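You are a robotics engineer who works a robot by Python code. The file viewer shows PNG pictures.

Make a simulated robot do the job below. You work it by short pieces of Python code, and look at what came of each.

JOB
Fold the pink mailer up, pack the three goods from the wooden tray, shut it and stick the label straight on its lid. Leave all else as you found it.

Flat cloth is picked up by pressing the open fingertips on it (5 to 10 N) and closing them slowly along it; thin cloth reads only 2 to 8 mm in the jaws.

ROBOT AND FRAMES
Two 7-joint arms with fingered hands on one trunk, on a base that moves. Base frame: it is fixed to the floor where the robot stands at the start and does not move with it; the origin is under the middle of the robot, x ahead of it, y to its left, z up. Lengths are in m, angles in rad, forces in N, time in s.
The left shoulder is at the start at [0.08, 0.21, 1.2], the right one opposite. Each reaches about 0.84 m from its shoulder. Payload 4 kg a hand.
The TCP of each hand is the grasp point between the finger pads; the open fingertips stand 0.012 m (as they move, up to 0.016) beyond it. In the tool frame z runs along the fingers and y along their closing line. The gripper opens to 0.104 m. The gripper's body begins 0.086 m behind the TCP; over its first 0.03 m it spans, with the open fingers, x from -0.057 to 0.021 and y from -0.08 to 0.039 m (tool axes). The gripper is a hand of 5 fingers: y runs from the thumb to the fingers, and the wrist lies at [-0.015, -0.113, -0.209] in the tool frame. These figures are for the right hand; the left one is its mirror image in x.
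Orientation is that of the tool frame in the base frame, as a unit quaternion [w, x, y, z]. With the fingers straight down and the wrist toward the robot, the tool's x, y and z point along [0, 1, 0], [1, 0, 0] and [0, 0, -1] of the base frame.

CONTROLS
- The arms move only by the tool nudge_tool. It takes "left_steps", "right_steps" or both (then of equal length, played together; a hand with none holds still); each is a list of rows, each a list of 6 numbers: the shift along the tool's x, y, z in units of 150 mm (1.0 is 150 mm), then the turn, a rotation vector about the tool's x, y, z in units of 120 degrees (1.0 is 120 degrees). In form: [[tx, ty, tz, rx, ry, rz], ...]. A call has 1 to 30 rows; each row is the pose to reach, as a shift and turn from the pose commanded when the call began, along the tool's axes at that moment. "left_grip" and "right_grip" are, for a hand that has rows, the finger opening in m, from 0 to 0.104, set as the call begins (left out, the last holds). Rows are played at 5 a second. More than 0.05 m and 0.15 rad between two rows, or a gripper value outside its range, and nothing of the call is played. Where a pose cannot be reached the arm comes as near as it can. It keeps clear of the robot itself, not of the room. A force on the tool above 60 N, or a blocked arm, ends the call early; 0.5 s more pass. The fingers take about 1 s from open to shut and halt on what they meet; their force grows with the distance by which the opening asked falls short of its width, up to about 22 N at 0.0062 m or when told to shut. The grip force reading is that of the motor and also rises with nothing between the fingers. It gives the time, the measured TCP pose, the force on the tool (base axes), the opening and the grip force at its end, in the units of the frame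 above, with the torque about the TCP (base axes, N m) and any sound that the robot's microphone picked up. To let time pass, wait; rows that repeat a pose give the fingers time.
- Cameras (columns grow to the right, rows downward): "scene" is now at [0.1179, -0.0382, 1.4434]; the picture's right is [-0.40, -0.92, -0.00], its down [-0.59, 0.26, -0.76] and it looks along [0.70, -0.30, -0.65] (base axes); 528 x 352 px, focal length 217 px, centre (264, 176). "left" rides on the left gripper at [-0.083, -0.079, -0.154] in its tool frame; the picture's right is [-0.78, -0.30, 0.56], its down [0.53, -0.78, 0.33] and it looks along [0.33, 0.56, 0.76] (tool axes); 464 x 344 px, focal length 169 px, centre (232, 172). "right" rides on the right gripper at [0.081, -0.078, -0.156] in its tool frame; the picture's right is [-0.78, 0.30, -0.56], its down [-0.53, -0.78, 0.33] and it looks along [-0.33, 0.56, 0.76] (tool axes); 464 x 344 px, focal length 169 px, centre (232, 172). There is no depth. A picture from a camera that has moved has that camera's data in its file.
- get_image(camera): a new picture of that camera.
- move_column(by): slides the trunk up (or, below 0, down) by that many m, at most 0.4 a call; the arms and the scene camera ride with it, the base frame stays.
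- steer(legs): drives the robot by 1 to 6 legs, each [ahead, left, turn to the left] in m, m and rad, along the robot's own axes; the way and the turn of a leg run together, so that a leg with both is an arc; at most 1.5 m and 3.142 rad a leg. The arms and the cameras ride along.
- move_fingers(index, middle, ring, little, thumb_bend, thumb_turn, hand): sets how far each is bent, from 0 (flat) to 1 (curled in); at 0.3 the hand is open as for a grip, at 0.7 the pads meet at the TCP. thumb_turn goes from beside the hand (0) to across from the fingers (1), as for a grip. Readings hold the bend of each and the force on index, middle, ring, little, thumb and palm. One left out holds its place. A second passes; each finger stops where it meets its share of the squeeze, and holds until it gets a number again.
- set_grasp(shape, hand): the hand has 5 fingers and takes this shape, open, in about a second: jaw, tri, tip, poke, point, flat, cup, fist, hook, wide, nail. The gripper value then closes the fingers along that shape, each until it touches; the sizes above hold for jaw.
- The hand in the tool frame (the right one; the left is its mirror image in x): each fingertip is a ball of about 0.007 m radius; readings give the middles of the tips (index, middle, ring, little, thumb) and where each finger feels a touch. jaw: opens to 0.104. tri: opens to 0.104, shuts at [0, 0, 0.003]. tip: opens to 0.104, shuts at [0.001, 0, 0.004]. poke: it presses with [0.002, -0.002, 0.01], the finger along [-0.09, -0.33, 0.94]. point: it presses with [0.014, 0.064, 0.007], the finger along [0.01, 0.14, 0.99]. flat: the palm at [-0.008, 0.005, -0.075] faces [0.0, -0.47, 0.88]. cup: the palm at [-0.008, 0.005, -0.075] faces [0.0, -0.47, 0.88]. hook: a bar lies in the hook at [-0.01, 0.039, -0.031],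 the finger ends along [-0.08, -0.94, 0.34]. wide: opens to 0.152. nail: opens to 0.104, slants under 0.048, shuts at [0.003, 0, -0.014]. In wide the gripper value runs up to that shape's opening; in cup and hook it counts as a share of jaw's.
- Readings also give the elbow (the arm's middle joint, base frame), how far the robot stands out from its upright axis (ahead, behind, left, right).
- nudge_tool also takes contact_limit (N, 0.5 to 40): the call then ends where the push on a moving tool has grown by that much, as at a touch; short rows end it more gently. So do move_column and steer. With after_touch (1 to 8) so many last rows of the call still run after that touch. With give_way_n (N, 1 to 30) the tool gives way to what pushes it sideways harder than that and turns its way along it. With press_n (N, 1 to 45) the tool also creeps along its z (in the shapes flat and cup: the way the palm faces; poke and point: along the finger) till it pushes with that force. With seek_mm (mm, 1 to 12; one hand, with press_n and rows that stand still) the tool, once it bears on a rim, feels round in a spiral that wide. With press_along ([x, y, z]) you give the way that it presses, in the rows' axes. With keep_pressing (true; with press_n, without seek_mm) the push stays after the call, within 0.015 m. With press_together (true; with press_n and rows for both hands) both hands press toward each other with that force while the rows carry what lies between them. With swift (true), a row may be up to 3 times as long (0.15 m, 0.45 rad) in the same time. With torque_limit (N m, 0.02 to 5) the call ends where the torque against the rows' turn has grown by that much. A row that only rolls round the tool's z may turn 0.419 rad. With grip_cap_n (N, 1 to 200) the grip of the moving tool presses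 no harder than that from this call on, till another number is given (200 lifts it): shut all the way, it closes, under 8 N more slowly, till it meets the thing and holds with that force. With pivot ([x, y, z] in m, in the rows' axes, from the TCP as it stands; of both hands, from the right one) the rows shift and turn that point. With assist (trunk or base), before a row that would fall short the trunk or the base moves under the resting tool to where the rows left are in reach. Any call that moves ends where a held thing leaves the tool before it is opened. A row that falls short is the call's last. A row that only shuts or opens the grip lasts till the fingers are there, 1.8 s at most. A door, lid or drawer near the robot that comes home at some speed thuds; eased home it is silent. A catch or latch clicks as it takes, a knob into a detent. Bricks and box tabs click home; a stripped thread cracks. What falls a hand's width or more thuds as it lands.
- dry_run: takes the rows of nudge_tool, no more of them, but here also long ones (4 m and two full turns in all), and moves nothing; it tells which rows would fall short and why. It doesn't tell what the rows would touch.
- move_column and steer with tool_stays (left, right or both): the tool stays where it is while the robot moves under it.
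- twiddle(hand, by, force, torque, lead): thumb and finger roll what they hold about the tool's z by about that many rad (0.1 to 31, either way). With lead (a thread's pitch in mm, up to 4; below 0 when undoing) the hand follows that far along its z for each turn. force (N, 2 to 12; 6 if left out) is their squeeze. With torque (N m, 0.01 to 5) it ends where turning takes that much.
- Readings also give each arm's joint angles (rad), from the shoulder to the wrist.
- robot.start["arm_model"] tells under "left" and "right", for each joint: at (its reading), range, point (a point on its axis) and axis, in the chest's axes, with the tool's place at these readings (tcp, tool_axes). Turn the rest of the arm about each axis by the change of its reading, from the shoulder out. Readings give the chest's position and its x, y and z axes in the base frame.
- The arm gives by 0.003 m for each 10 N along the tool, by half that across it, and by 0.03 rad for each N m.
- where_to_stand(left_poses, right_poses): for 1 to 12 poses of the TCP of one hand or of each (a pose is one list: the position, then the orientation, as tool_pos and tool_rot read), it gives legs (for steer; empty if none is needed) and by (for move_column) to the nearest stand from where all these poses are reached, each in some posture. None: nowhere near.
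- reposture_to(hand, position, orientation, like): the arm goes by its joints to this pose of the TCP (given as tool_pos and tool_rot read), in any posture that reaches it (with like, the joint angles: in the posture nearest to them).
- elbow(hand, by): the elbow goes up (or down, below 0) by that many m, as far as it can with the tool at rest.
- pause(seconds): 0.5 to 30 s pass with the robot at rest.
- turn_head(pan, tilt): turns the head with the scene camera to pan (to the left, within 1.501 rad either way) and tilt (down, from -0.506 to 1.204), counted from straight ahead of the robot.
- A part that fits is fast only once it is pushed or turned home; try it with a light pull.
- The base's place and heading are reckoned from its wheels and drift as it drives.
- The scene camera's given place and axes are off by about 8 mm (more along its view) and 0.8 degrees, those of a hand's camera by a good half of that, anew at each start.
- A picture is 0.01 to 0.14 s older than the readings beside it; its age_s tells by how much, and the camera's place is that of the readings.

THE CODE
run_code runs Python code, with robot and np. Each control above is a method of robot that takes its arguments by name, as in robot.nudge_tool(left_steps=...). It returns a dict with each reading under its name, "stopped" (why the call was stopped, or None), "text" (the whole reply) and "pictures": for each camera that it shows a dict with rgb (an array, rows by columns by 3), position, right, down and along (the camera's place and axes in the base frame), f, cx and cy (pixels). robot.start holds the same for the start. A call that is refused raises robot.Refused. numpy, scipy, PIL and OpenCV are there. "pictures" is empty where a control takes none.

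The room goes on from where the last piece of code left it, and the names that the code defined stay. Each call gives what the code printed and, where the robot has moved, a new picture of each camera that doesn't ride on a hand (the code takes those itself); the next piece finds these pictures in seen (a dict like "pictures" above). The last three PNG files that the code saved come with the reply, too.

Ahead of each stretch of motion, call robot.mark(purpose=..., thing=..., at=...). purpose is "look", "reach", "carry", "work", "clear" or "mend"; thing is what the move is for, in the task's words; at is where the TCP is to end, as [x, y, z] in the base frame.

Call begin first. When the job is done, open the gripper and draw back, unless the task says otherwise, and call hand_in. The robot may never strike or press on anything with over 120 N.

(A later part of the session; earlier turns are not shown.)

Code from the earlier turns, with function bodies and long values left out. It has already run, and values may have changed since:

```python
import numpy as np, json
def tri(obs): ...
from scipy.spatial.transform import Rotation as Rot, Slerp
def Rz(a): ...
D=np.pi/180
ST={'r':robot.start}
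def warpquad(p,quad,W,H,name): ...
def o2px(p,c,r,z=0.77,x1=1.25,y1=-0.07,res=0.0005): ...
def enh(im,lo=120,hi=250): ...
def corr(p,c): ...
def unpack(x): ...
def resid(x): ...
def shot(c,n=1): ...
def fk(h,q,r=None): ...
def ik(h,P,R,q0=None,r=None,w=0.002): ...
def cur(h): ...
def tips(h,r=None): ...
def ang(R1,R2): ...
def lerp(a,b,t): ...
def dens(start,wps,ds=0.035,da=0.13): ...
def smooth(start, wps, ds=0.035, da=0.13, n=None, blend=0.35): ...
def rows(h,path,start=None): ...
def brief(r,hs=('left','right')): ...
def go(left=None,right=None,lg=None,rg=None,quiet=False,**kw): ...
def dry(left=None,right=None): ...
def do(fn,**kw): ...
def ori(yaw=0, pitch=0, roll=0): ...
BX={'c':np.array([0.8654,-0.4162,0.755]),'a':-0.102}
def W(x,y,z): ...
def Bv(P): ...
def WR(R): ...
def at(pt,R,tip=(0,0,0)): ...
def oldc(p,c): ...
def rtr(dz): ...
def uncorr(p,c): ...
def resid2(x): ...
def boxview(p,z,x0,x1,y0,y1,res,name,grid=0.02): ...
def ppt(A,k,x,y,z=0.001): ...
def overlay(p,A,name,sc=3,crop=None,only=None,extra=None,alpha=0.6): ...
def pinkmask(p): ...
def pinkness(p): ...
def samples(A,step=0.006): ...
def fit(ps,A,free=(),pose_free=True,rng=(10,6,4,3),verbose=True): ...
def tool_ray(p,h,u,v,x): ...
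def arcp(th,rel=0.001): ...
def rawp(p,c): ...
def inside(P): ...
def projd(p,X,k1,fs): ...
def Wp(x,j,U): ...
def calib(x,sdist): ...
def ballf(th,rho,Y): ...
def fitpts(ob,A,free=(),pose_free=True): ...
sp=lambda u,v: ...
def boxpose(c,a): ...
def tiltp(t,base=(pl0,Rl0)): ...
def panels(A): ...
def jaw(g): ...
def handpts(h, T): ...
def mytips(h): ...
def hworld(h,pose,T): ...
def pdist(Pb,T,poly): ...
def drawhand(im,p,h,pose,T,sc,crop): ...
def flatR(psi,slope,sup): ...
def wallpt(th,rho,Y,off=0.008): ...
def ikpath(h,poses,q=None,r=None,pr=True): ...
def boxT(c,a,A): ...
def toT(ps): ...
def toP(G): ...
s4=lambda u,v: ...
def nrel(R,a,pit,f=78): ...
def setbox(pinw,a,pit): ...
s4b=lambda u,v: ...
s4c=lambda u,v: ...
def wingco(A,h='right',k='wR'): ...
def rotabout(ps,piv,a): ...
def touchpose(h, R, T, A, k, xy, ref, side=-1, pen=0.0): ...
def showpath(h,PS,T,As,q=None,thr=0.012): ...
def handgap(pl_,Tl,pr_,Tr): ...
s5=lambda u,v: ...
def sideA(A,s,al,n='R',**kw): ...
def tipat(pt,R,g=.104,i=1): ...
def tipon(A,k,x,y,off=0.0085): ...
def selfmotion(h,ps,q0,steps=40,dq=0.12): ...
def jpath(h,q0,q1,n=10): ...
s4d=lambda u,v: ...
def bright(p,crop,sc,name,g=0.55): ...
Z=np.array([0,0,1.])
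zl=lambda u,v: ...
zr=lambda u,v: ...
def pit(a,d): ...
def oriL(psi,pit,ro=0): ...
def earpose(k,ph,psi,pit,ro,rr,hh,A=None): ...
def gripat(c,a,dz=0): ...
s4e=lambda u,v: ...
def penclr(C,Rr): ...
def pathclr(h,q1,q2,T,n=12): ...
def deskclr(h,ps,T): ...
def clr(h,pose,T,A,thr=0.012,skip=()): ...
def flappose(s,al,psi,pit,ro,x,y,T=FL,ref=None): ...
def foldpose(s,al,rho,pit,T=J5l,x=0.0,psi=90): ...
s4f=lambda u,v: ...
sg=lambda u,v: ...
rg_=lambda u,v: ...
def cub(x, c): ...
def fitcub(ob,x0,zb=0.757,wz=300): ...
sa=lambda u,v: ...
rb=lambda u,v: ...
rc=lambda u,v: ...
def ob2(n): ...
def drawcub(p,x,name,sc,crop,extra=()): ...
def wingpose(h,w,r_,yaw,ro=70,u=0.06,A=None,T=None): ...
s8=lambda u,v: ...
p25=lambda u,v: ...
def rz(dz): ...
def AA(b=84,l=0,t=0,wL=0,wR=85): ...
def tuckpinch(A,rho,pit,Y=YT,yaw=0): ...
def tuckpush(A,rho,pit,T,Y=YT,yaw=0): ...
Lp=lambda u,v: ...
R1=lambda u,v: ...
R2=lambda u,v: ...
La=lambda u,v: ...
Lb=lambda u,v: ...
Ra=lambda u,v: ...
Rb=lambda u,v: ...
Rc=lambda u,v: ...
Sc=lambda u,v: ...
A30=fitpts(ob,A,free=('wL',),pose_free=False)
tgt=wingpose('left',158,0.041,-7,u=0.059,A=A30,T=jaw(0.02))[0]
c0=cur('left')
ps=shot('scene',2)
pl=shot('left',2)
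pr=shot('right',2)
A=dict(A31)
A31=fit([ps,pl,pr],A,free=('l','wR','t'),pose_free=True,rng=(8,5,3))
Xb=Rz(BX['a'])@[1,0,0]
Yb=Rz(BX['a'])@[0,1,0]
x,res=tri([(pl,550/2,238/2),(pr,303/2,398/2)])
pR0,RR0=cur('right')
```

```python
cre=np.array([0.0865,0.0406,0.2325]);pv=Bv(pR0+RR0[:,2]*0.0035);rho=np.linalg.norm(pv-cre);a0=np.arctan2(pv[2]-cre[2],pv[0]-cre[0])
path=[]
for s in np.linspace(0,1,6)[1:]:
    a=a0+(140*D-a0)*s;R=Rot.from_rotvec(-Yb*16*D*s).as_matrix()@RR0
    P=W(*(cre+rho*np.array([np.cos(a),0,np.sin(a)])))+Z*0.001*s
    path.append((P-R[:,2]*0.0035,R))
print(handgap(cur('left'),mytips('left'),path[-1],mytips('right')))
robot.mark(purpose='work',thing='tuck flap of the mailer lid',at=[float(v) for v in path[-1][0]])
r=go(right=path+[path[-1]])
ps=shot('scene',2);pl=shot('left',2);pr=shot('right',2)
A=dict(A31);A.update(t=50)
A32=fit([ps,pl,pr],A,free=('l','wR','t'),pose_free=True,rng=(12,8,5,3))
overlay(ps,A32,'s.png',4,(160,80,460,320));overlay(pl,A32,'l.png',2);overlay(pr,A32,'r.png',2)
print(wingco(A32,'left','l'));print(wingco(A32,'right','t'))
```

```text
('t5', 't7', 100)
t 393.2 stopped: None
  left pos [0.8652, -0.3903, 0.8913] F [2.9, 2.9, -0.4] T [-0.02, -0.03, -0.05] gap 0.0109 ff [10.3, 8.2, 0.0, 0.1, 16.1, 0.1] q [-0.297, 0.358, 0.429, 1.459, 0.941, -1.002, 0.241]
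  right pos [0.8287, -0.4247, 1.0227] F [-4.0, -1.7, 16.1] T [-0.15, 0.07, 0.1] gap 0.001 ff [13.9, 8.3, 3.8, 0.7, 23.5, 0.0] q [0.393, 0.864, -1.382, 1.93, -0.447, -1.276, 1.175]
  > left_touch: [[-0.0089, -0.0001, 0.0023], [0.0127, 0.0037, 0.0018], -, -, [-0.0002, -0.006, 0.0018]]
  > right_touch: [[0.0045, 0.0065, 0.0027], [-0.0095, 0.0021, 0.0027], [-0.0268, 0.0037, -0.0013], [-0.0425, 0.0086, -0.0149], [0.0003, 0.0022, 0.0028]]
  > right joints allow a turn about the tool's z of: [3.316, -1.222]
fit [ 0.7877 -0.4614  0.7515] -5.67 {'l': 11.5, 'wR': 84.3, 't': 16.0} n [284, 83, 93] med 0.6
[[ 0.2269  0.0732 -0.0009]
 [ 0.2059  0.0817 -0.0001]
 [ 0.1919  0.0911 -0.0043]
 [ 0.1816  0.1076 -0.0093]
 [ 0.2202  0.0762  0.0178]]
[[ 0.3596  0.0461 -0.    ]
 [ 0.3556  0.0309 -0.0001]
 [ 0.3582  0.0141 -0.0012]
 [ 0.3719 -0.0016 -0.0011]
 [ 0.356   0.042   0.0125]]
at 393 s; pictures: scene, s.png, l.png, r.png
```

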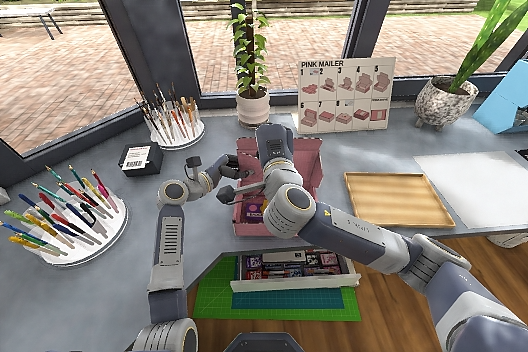

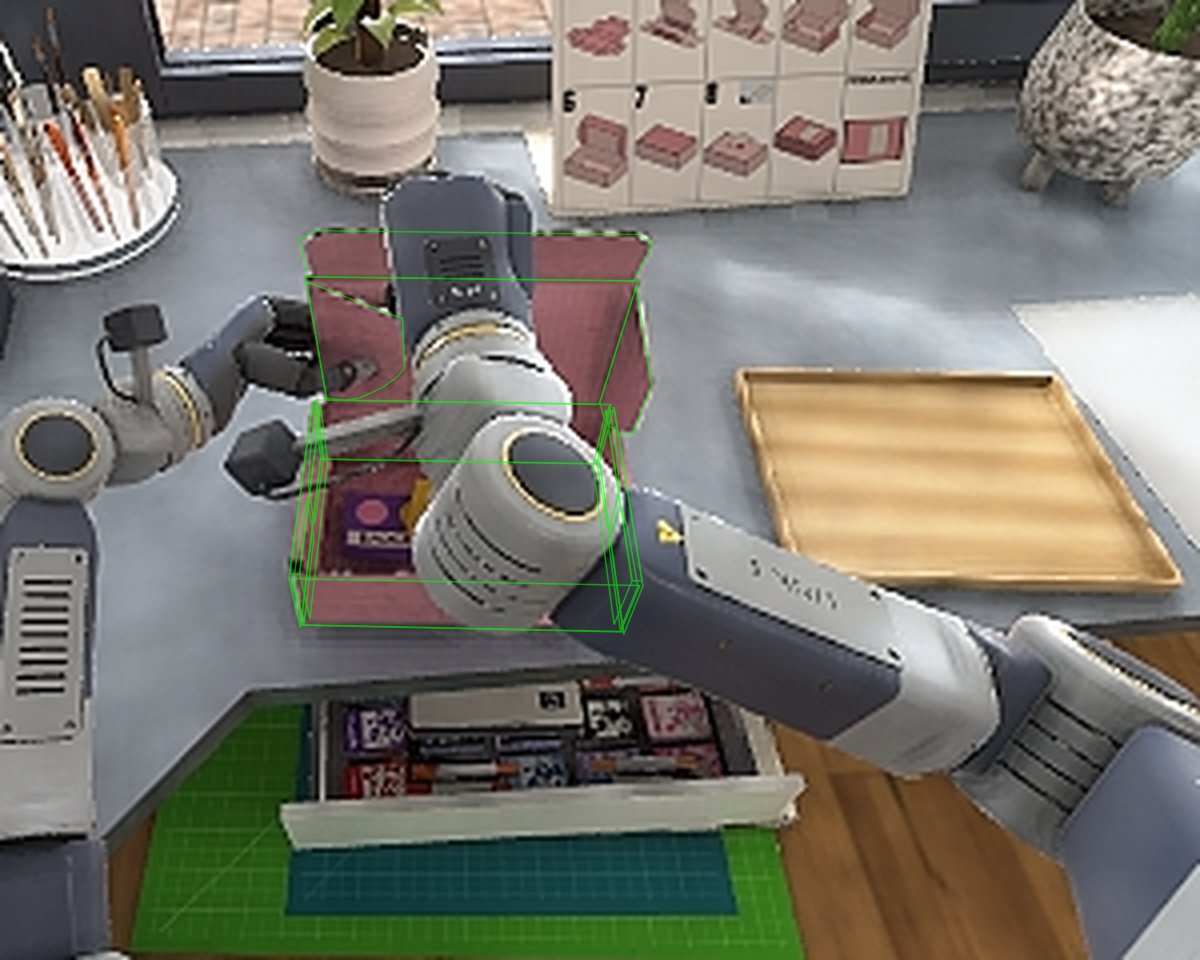

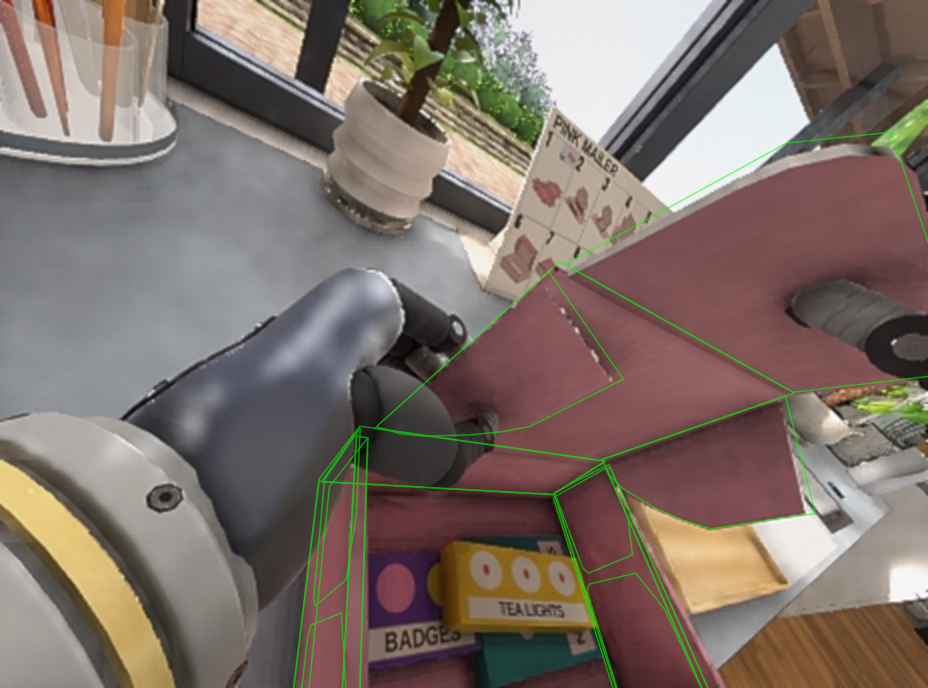

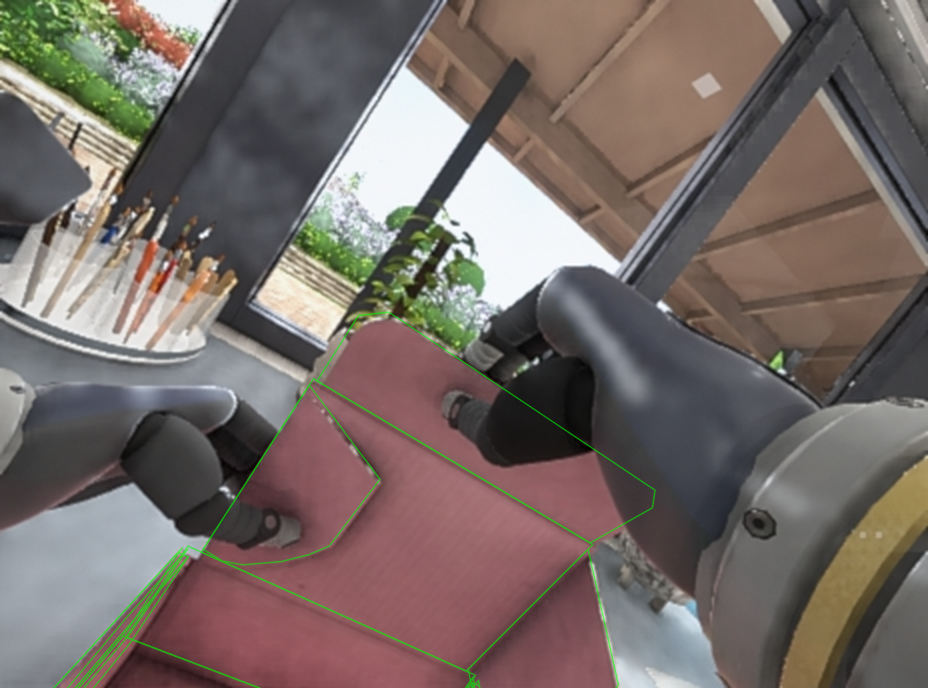

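```python
r=do('pause',seconds=0.6)
ps=shot('scene',2);pl=shot('left',2);pr=shot('right',2)
bright(pl,(240,60,464,280),5,'l.png',1.0)
bright(pr,(40,140,240,344),5,'r.png',1.0)
bright(pr,(200,210,330,344),7,'r2.png',1.0)
```

```text
t 393.8 stopped: None
  left pos [0.8674, -0.3898, 0.8902] F [2.6, 3.4, 1.0] T [-0.02, 0.03, -0.02] gap 0.011 ff [9.7, 6.7, 0.0, 0.1, 14.9, 0.0] q [-0.297, 0.358, 0.429, 1.459, 0.941, -1.002, 0.241]
  right pos [0.8292, -0.4264, 1.0216] F [-3.6, -4.1, 16.0] T [0.05, 0.06, 0.06] gap 0.0007 ff [17.9, 7.1, 3.3, 0.7, 25.7, 0.0] q [0.394, 0.862, -1.381, 1.929, -0.449, -1.276, 1.178]
  > left_mean force: [2.01, 3.14, 1.37]
  > left_touch: [[-0.0054, 0.0012, 0.0014], [0.0108, 0.0047, 0.0021], -, -, [0.0008, -0.0061, 0.0019]]
  > right_mean force: [-4.63, -2.98, 16.17]
  > right_touch: [[0.0086, 0.0054, 0.0032], [-0.0106, 0.003, 0.0023], [-0.0276, 0.0036, -0.0005], [-0.041, 0.0069, -0.0135], [0.0023, 0.001, 0.0033]]
at 394 s; pictures: scene, l.png, r.png, r2.png
```

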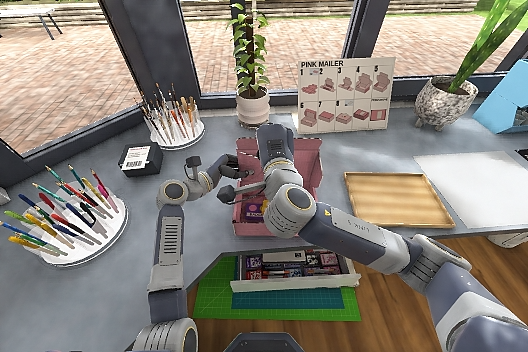

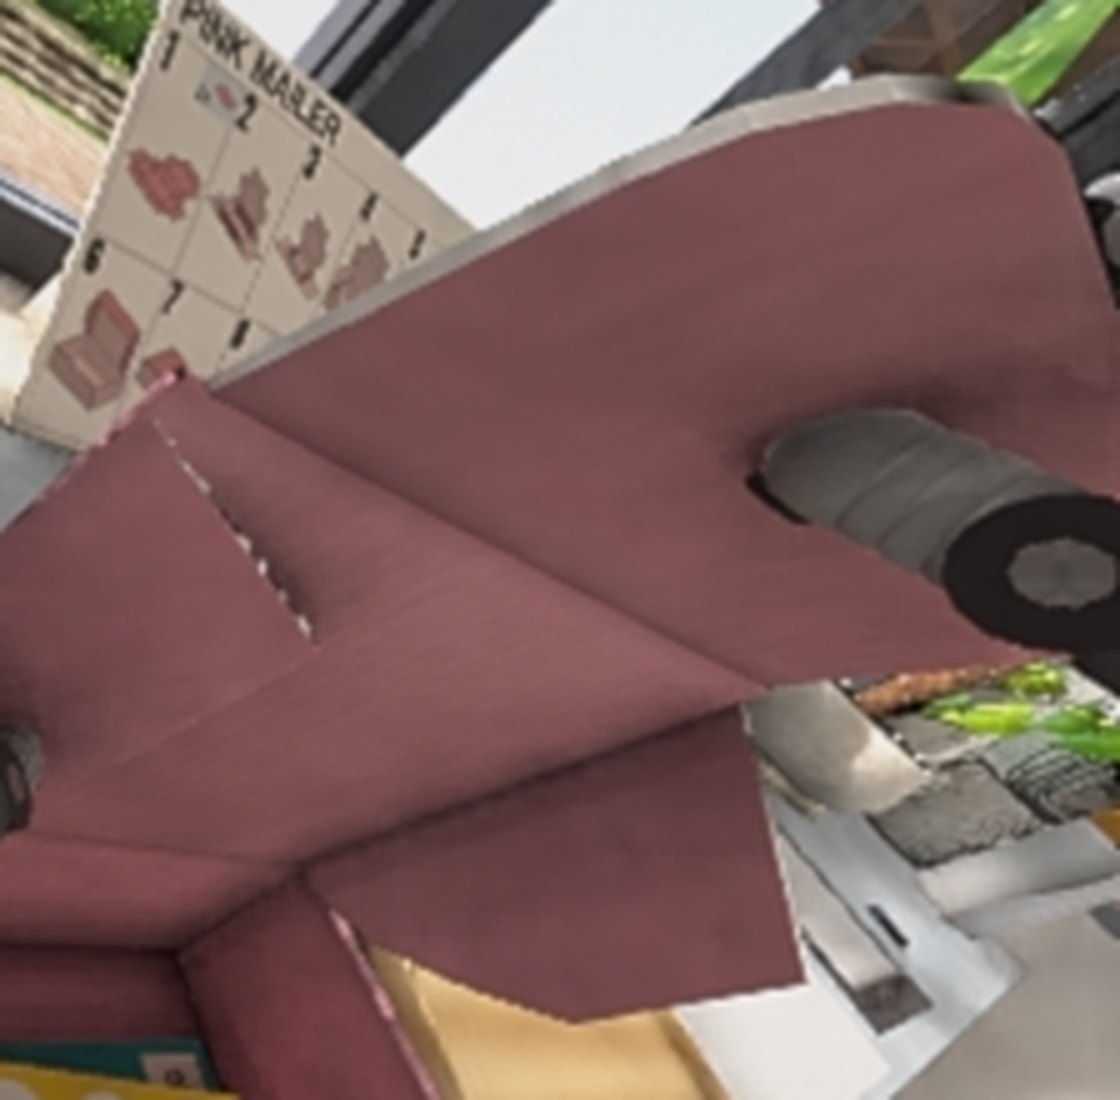

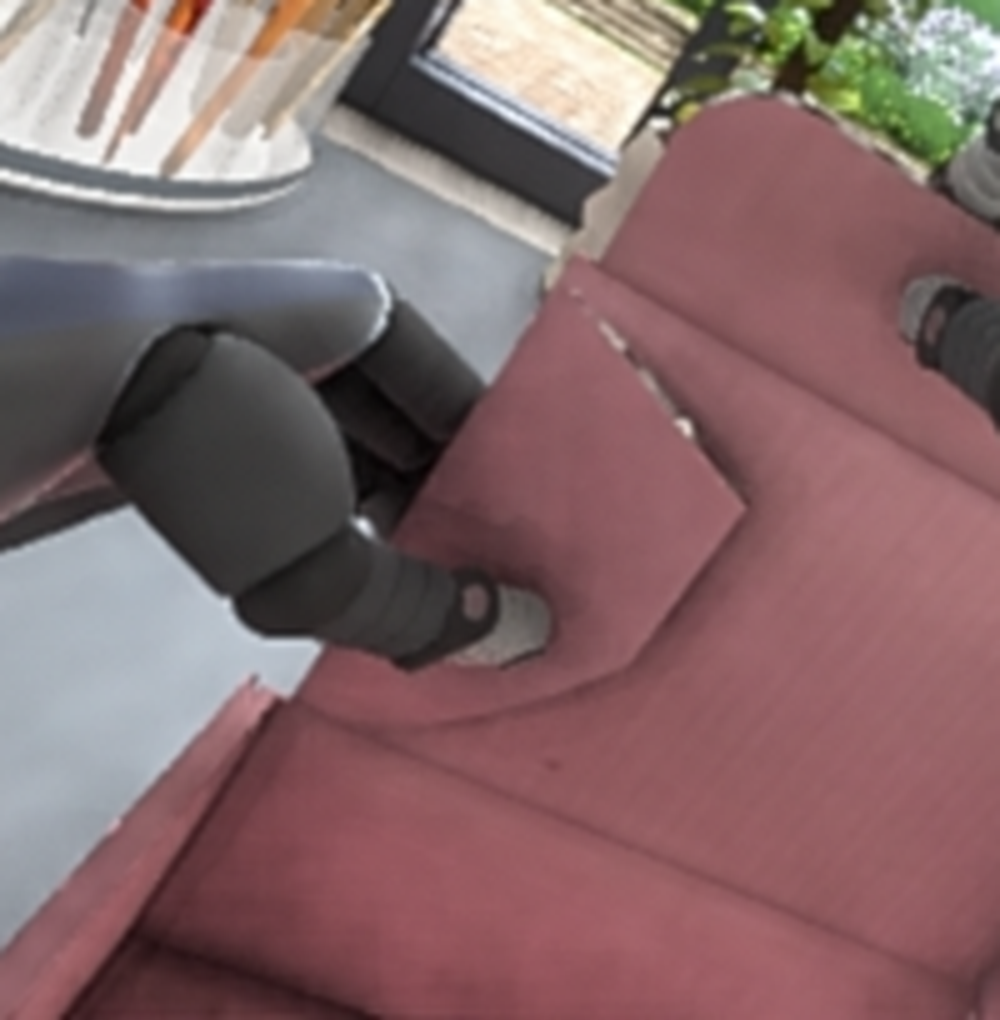

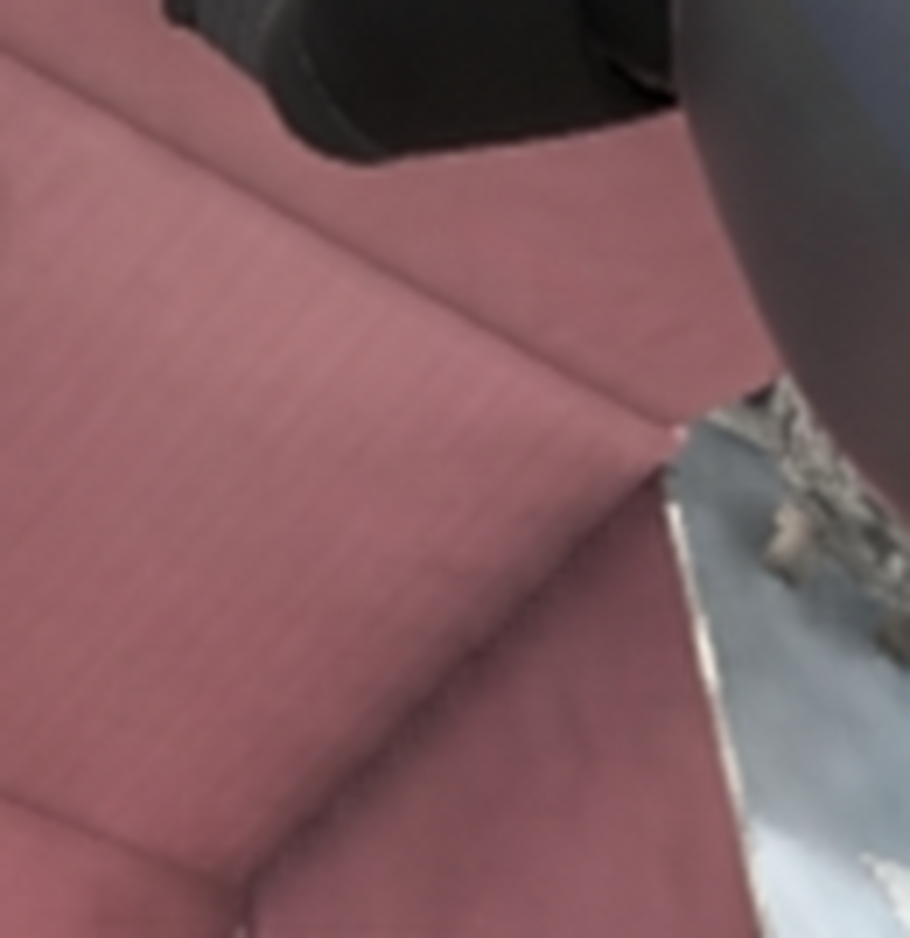

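```python
L5=lambda u,v:(pl,240+u/5,60+v/5);R5=lambda u,v:(pr,40+u/5,140+v/5);R7=lambda u,v:(pr,200+u/7,210+v/7)
for k,o in {'TL':[L5(180,372),R5(577,260)],'tuckL':[L5(212,390),R5(600,263)],'TR':[L5(765,690),R7(682,432)],'hingeR':[L5(300,862),R7(243,885)],'wLtip':[L5(320,647),R5(747,512)]}.items():
    x,res=tri(o);print(k,np.round(Bv(x),4),res)
pR0,RR0=cur('right');print(np.round(Bv(tips('right')),4));print(np.round(Bv(tips('left')),4))
for k,xy in (('l',(0.311,0.1125)),('l',(0.155,-0.1125))): print(k,np.round(ppt(A32,k,*xy,0.001),4))
```

```text
TL [0.0669 0.1113 0.2284] [0.0001 0.0001]
tuckL [0.0656 0.1064 0.23  ] [0.001 0.001]
TR [ 0.067  -0.1183  0.2295] [0.0021 0.0021]
hingeR [ 0.0825 -0.1153  0.0762] [0.0014 0.0014]
wLtip [0.0608 0.0429 0.1962] [0.0002 0.0002]
[[ 0.0453  0.0489  0.2742]
 [ 0.048   0.0298  0.2721]
 [ 0.0467  0.0118  0.2742]
 [ 0.0418 -0.0019  0.2866]
 [ 0.0371  0.041   0.2671]]
[[0.0789 0.0756 0.1434]
 [0.0813 0.081  0.128 ]
 [0.0855 0.0914 0.1135]
 [0.0901 0.108  0.1031]
 [0.0613 0.0769 0.1381]]
l [0.0639 0.1125 0.2315]
l [ 0.0843 -0.1125  0.0768]
at 394 s; pictures: none, as the robot has not moved
```

```python
Xb=Rz(BX['a'])@[1,0,0];Yb=Rz(BX['a'])@[0,1,0]
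pR0,RR0=cur('right');path=[]
for s in (0.3,0.55,0.8,1.0):
    d=np.array([-0.0145*s+0.003*np.sin(np.pi*s)*-0.3,-0.017*s+0.001*np.sin(np.pi*s)])
    R=Rot.from_rotvec(-Yb*2*D*s).as_matrix()@RR0
    path.append((pR0+Xb*d[0]+Z*d[1]+Yb*-0.001*s,R))
robot.mark(purpose='work',thing='tuck flap of the mailer lid',at=[float(v) for v in path[-1][0]])
r=go(right=path+[path[-1]]*2)
ps=shot('scene',2);pl=shot('left',2);pr=shot('right',2)
A=dict(A32);A.update(t=60,l=9)
A33=fit([ps,pl,pr],A,free=('l','wR','t'),pose_free=True,rng=(12,8,5,3))
overlay(ps,A33,'s.png',4,(160,80,460,320));overlay(pl,A33,'l.png',2);overlay(pr,A33,'r.png',2)
print(wingco(A33,'left','l'));print(wingco(A33,'right','t'));print(np.round(Bv(tips('right')),4))
```

```text
t 395.2 stopped: None
  left pos [0.8674, -0.3909, 0.8899] F [6.6, 1.2, 0.2] T [0.02, -0.27, -0.17] gap 0.0105 ff [9.2, 7.2, 3.0, 1.9, 16.2, 0.0] q [-0.295, 0.36, 0.429, 1.452, 0.946, -0.997, 0.229]
  right pos [0.8131, -0.4248, 1.0112] F [-6.2, -0.2, 24.3] T [-0.07, -0.19, 0.11] gap 0.0018 ff [16.5, 9.4, 4.7, 0.8, 23.9, 0.0] q [0.44, 0.791, -1.47, 1.96, -0.59, -1.26, 1.216]
  > left_mean force: [5.86, 1.66, 0.05]
  > left_touch: [[-0.0033, 0.0008, 0.0019], [0.0121, 0.0039, 0.0031], [0.0286, 0.0087, -0.0015], [0.0431, 0.0143, -0.0129], [0.0016, -0.0072, 0.0025]]
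  > right_mean force: [-6.87, -0.34, 24.64]
  > right_touch: [[0.0099, 0.007, 0.0029], [-0.0092, 0.0039, 0.0042], [-0.0271, 0.0048, -0.0006], [-0.0406, 0.0065, -0.0146], [0.0018, 0.003, 0.0003]]
  > right joints allow a turn about the tool's z of: [3.491, -1.222]
fit [ 0.7969 -0.4617  0.7515] -4.93 {'l': 10.0, 'wR': 84.3, 't': 63.6} n [272, 49, 80] med 0.66
[[0.2212 0.0752 0.0085]
 [0.2068 0.0787 0.0069]
 [0.1907 0.0878 0.0048]
 [0.1816 0.1051 0.0031]
 [0.2165 0.0748 0.0253]]
[[ 0.3659  0.0495 -0.0133]
 [ 0.3634  0.0294 -0.0127]
 [ 0.3658  0.0109 -0.0138]
 [ 0.3757 -0.0027 -0.0224]
 [ 0.3726  0.0415 -0.0049]]
[[ 0.0215  0.0495  0.2644]
 [ 0.0236  0.0294  0.2631]
 [ 0.0218  0.0109  0.2649]
 [ 0.0155 -0.0027  0.2764]
 [ 0.0123  0.0415  0.2589]]
at 395 s; pictures: scene, s.png, l.png, r.png
```

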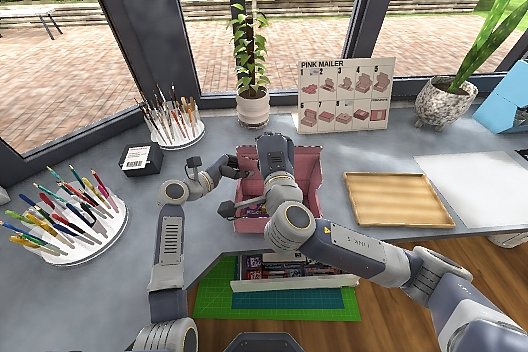

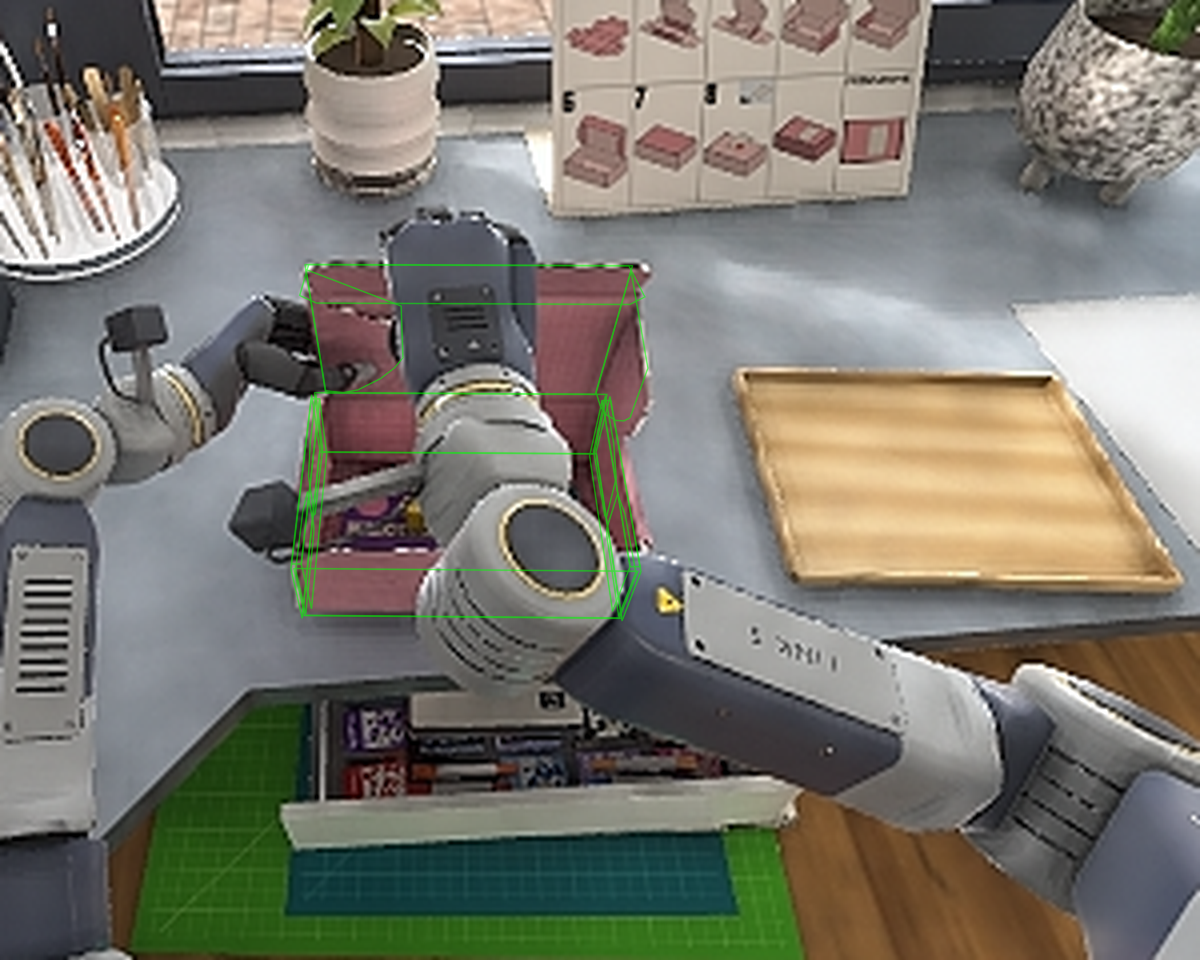

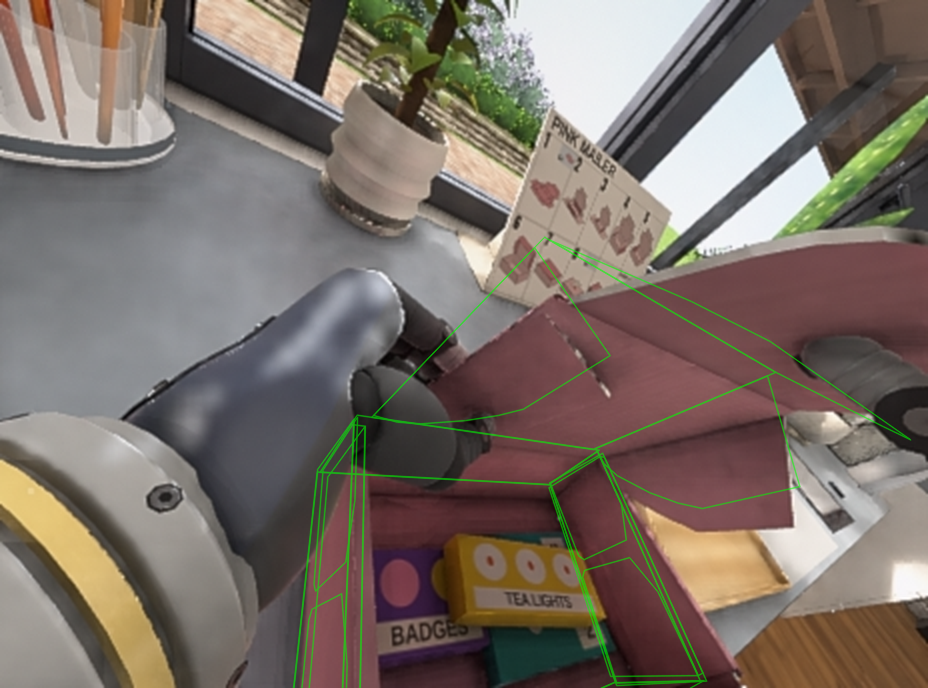

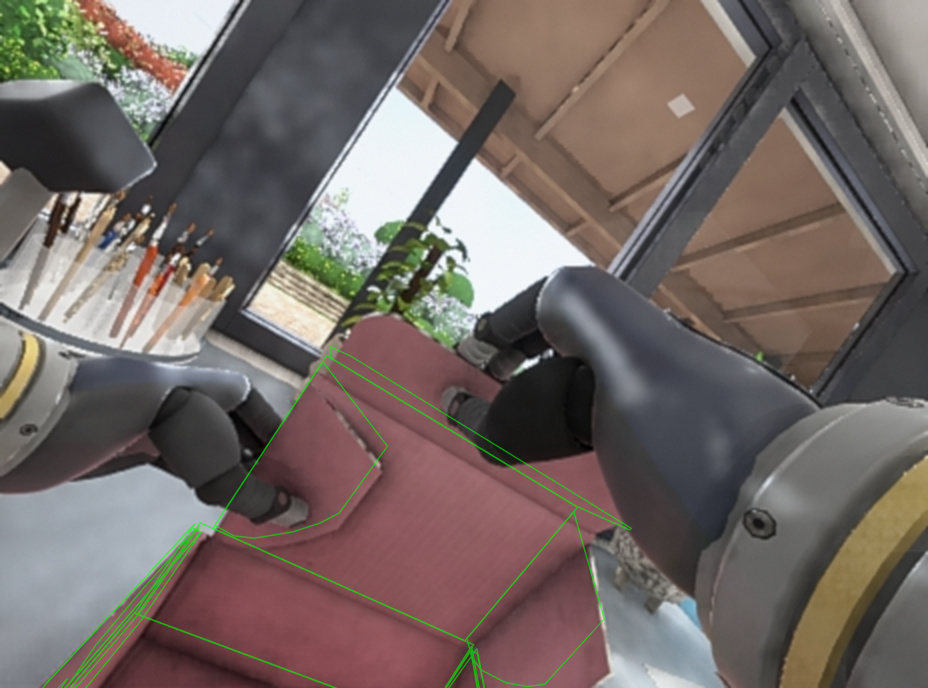

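```python
bright(pl,(150,110,464,344),3.6,'l.png',1.0)
bright(pr,(20,140,240,344),5,'r.png',1.0)
bright(pr,(200,210,330,344),7,'r2.png',1.0)
print(ST['r']['text'][-900:])
```

```text
inger_force: 22.0
right_shape: jaw
right_bend: [0.66, 0.68, 0.69, 0.68, 0.71, 1.0]
right_finger forces: [16.5, 9.4, 4.7, 0.8, 23.9, 0.0]
right_fingertips: [[0.0102, 0.0097, 0.0049], [-0.01, 0.0086, 0.0053], [-0.0281, 0.0077, 0.0009], [-0.0407, 0.012, -0.0125], [0.0034, -0.0008, 0.0003]]
right_touch: [[0.0099, 0.007, 0.0029], [-0.0092, 0.0039, 0.0042], [-0.0271, 0.0048, -0.0006], [-0.0406, 0.0065, -0.0146], [0.0018, 0.003, 0.0003]]
right_joint angles: [0.44, 0.791, -1.47, 1.96, -0.59, -1.26, 1.216]
right_elbow: [0.5141, -0.7214, 0.9365]
right joints allow a turn about the tool's z of: [3.491, -1.222]
trunk travel left (down, up): [-0.526, 0.314]
robot x, y, heading: [0.2718, -0.3833, -0.077]
stands out: [0.636, 0.27, 0.291, 0.387]
chest position: [0.2738, -0.3813, 1.1506]
chest axes: [[0.997, -0.0774, 0.0005], [0.0774, 0.997, -0.0002], [-0.0005, 0.0002, 1.0]]
head pan, tilt: [0.002, 0.85]
at 395 s; pictures: l.png, r.png, r2.png
```

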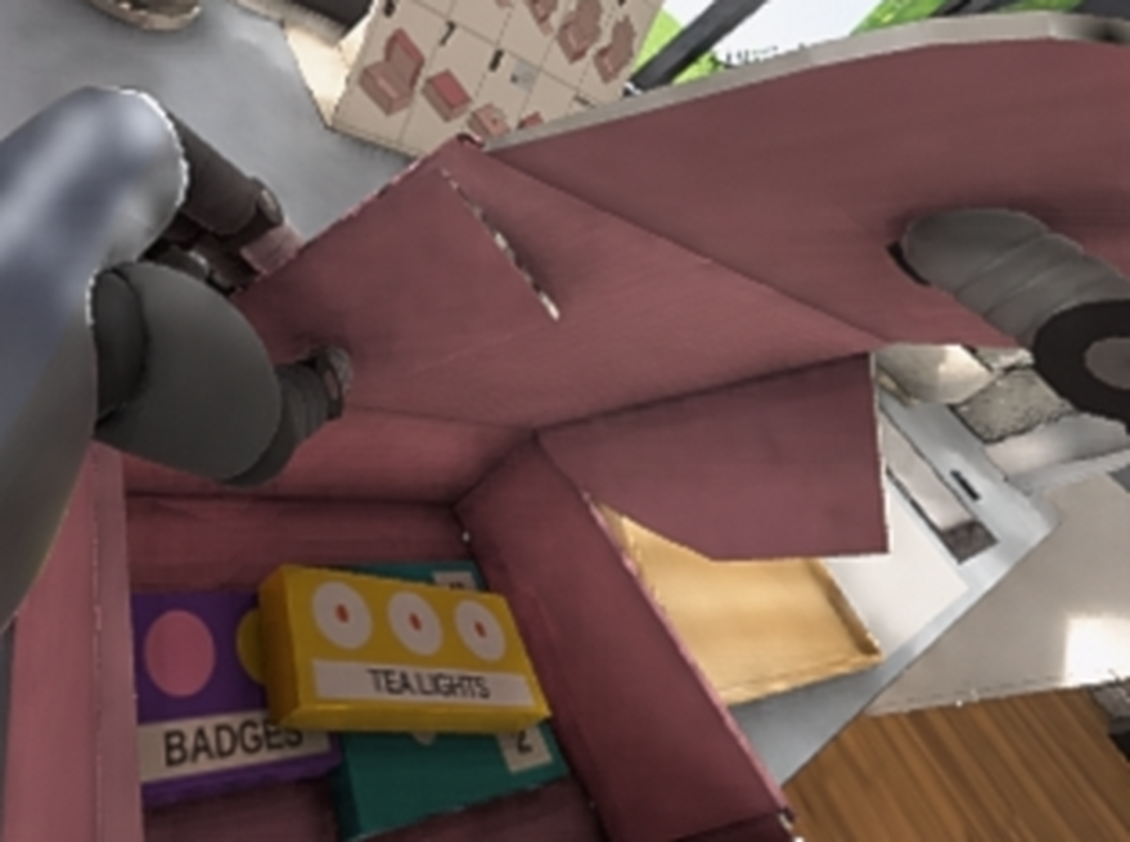

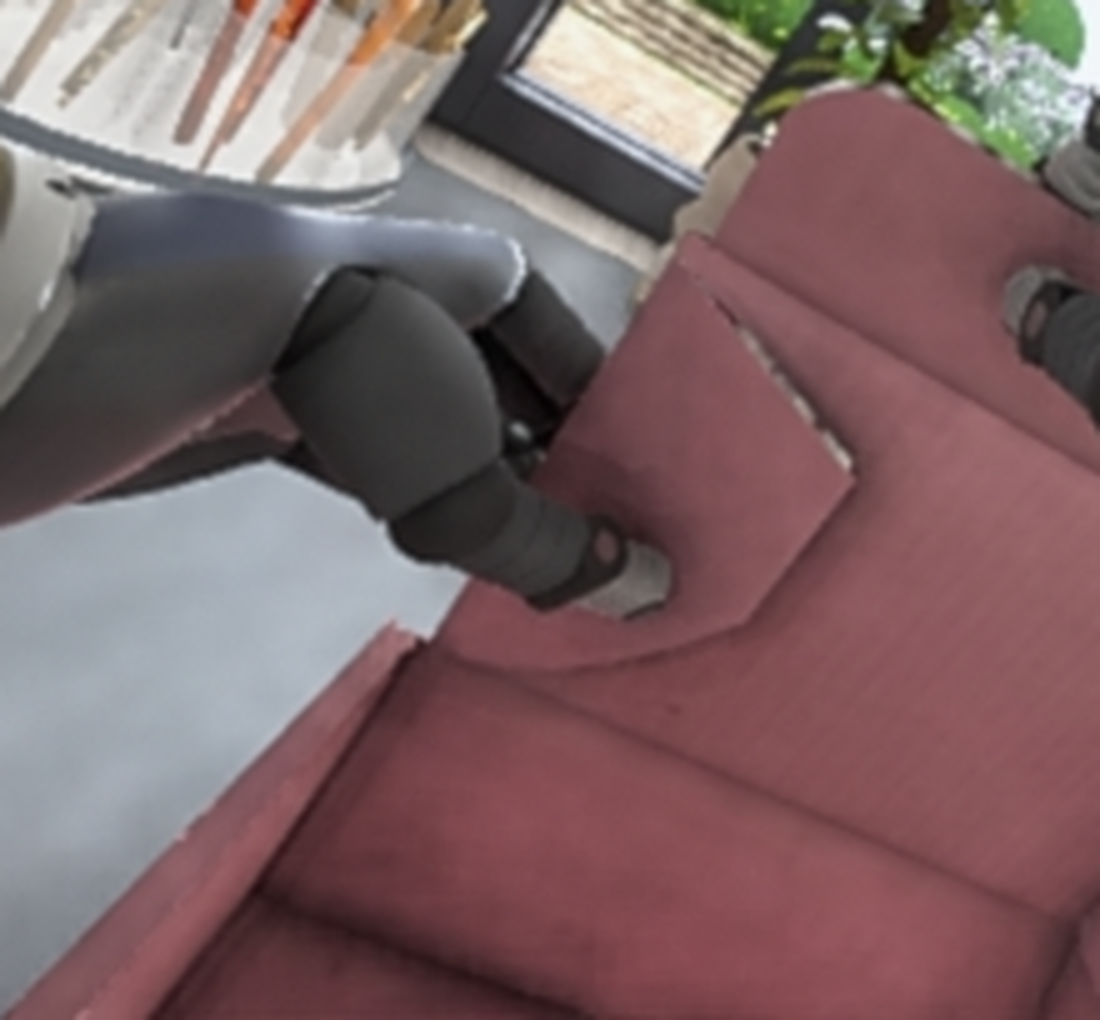

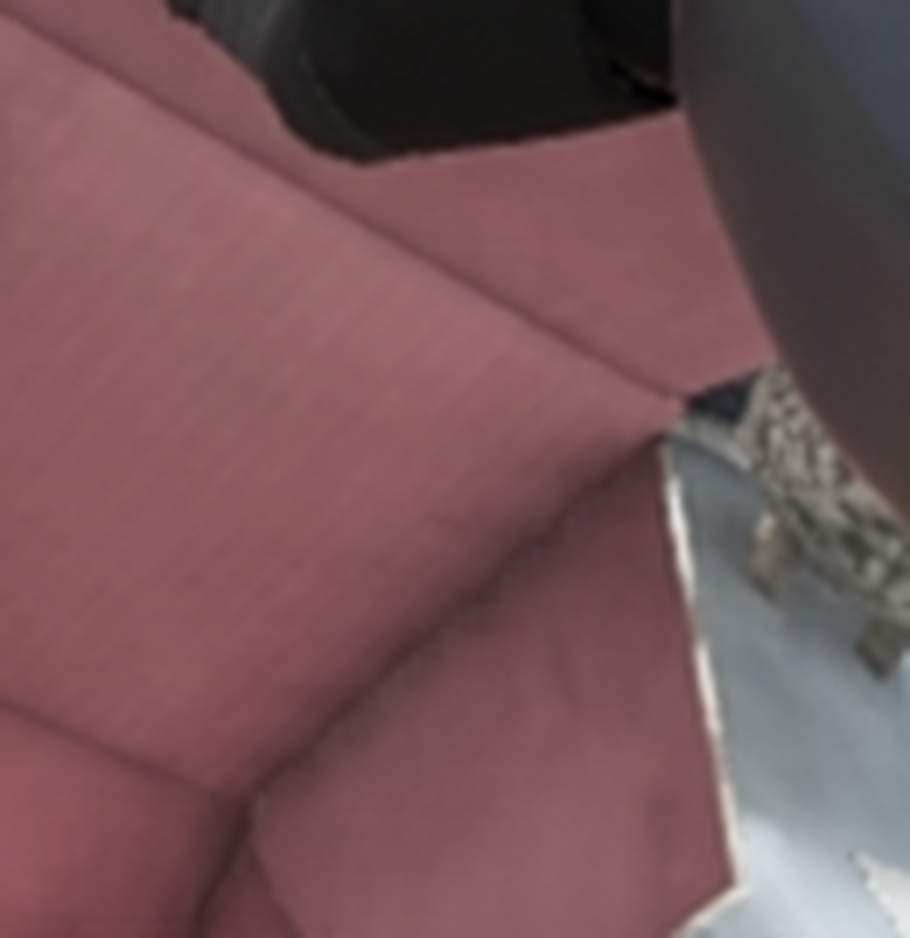

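```python
L3=lambda u,v:(150+u/3.6,110+v/3.6);R5=lambda u,v:(20+u/5,140+v/5);R7=lambda u,v:(200+u/7,210+v/7)
BX['c']=np.array([0.7877,-0.4614,0.7515]);BX['a']=-5.67*D
ob=[(pl,'l',(0.311,0.1125),L3(466,138)),(pr,'l',(0.311,0.1125),R5(688,233)),(pl,'l',(0.311,-0.1125),L3(888,345)),(pr,'l',(0.311,-0.1125),R7(682,403)),
(pl,'l',(0.155,-0.1125),L3(536,428)),(pr,'l',(0.155,-0.1125),R7(246,803)),(pr,'l',(0.155,0.1125),R5(432,642)),(pl,'base',(0.078,-0.116),L3(457,503)),(pr,'base',(0.078,0.116),R5(262,893)),
(pl,'wR',(0.284,-0.18),L3(886,550)),(pr,'wR',(0.284,-0.18),R7(740,888)),(pl,'wR',(0.223,-0.18),L3(712,558)),(pl,'iR',(-0.077,-0.2085+0.0),L3(785,808))]
ob=ob[:-1]+[(ps,'f',(-0.155,0.122),Sc(297,548)),(ps,'f',(-0.155,-0.122),Sc(650,549)),(ps,'base',(-0.079,0.124),Sc(303,613))]
A=dict(A32);A.update(l=20,t=25,pitch=0,z=0,roll=0)
A33=fitpts(ob,A,free=('l','wR','b','pitch','z','roll'))
for k,(a,b) in {'TL':(0,1),'TR':(2,3),'hingeR':(4,5),'wRtop':(9,10)}.items():
    x,res=tri([(ob[a][0],*ob[a][3]),(ob[b][0],*ob[b][3])]);print(k,np.round(Bv(x),4),res,np.round(ppt(A33,ob[a][1],*ob[a][2],0.001),4))
print(np.round(Bv(tips('right')),4));print(np.round(Bv(tips('left')),4))
overlay(ps,A33,'s.png',4,(160,80,460,320));overlay(pl,A33,'l.png',2);overlay(pr,A33,'r.png',2)
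```

```text
fitpts [ 0.7873 -0.4656  0.7515] -5.77 {'l': 24.1, 'wR': 86.0, 'b': 88.8, 'pitch': 9.2, 'z': 9.7, 'roll': -0.3} [-0.5  0.4  1.2  1.8  0.6 -1.3 -1.2  1.2 -1.  -1.6 -0.9  0.3  2.1  0.
 -1.3 -1.1 -1.7  0.1  3.   0.8 -0.8 -0.5 -0.1  0.1 -0.2 -0.5 -0.5  0.8
  0.1 -0.7]
TL [0.0525 0.1157 0.2254] [0.0002 0.0002] [0.0548 0.1137 0.2238]
TR [ 0.0544 -0.1119  0.2254] [0.0021 0.0021] [ 0.055  -0.1113  0.2249]
hingeR [ 0.0878 -0.1097  0.0768] [0.0012 0.0012] [ 0.092  -0.1121  0.0734]
wRtop [-0.002 -0.121  0.18 ] [0.0008 0.0008] [-0.004  -0.1163  0.1828]
[[0.0299 0.0546 0.2644]
 [0.0323 0.0346 0.2631]
 [0.0308 0.0161 0.2649]
 [0.0246 0.0024 0.2764]
 [0.0208 0.0466 0.2589]]
[[0.078  0.081  0.1419]
 [0.081  0.0846 0.1277]
 [0.0846 0.0938 0.1119]
 [0.087  0.1111 0.103 ]
 [0.0617 0.0804 0.1355]]
at 395 s; pictures: s.png, l.png, r.png
```

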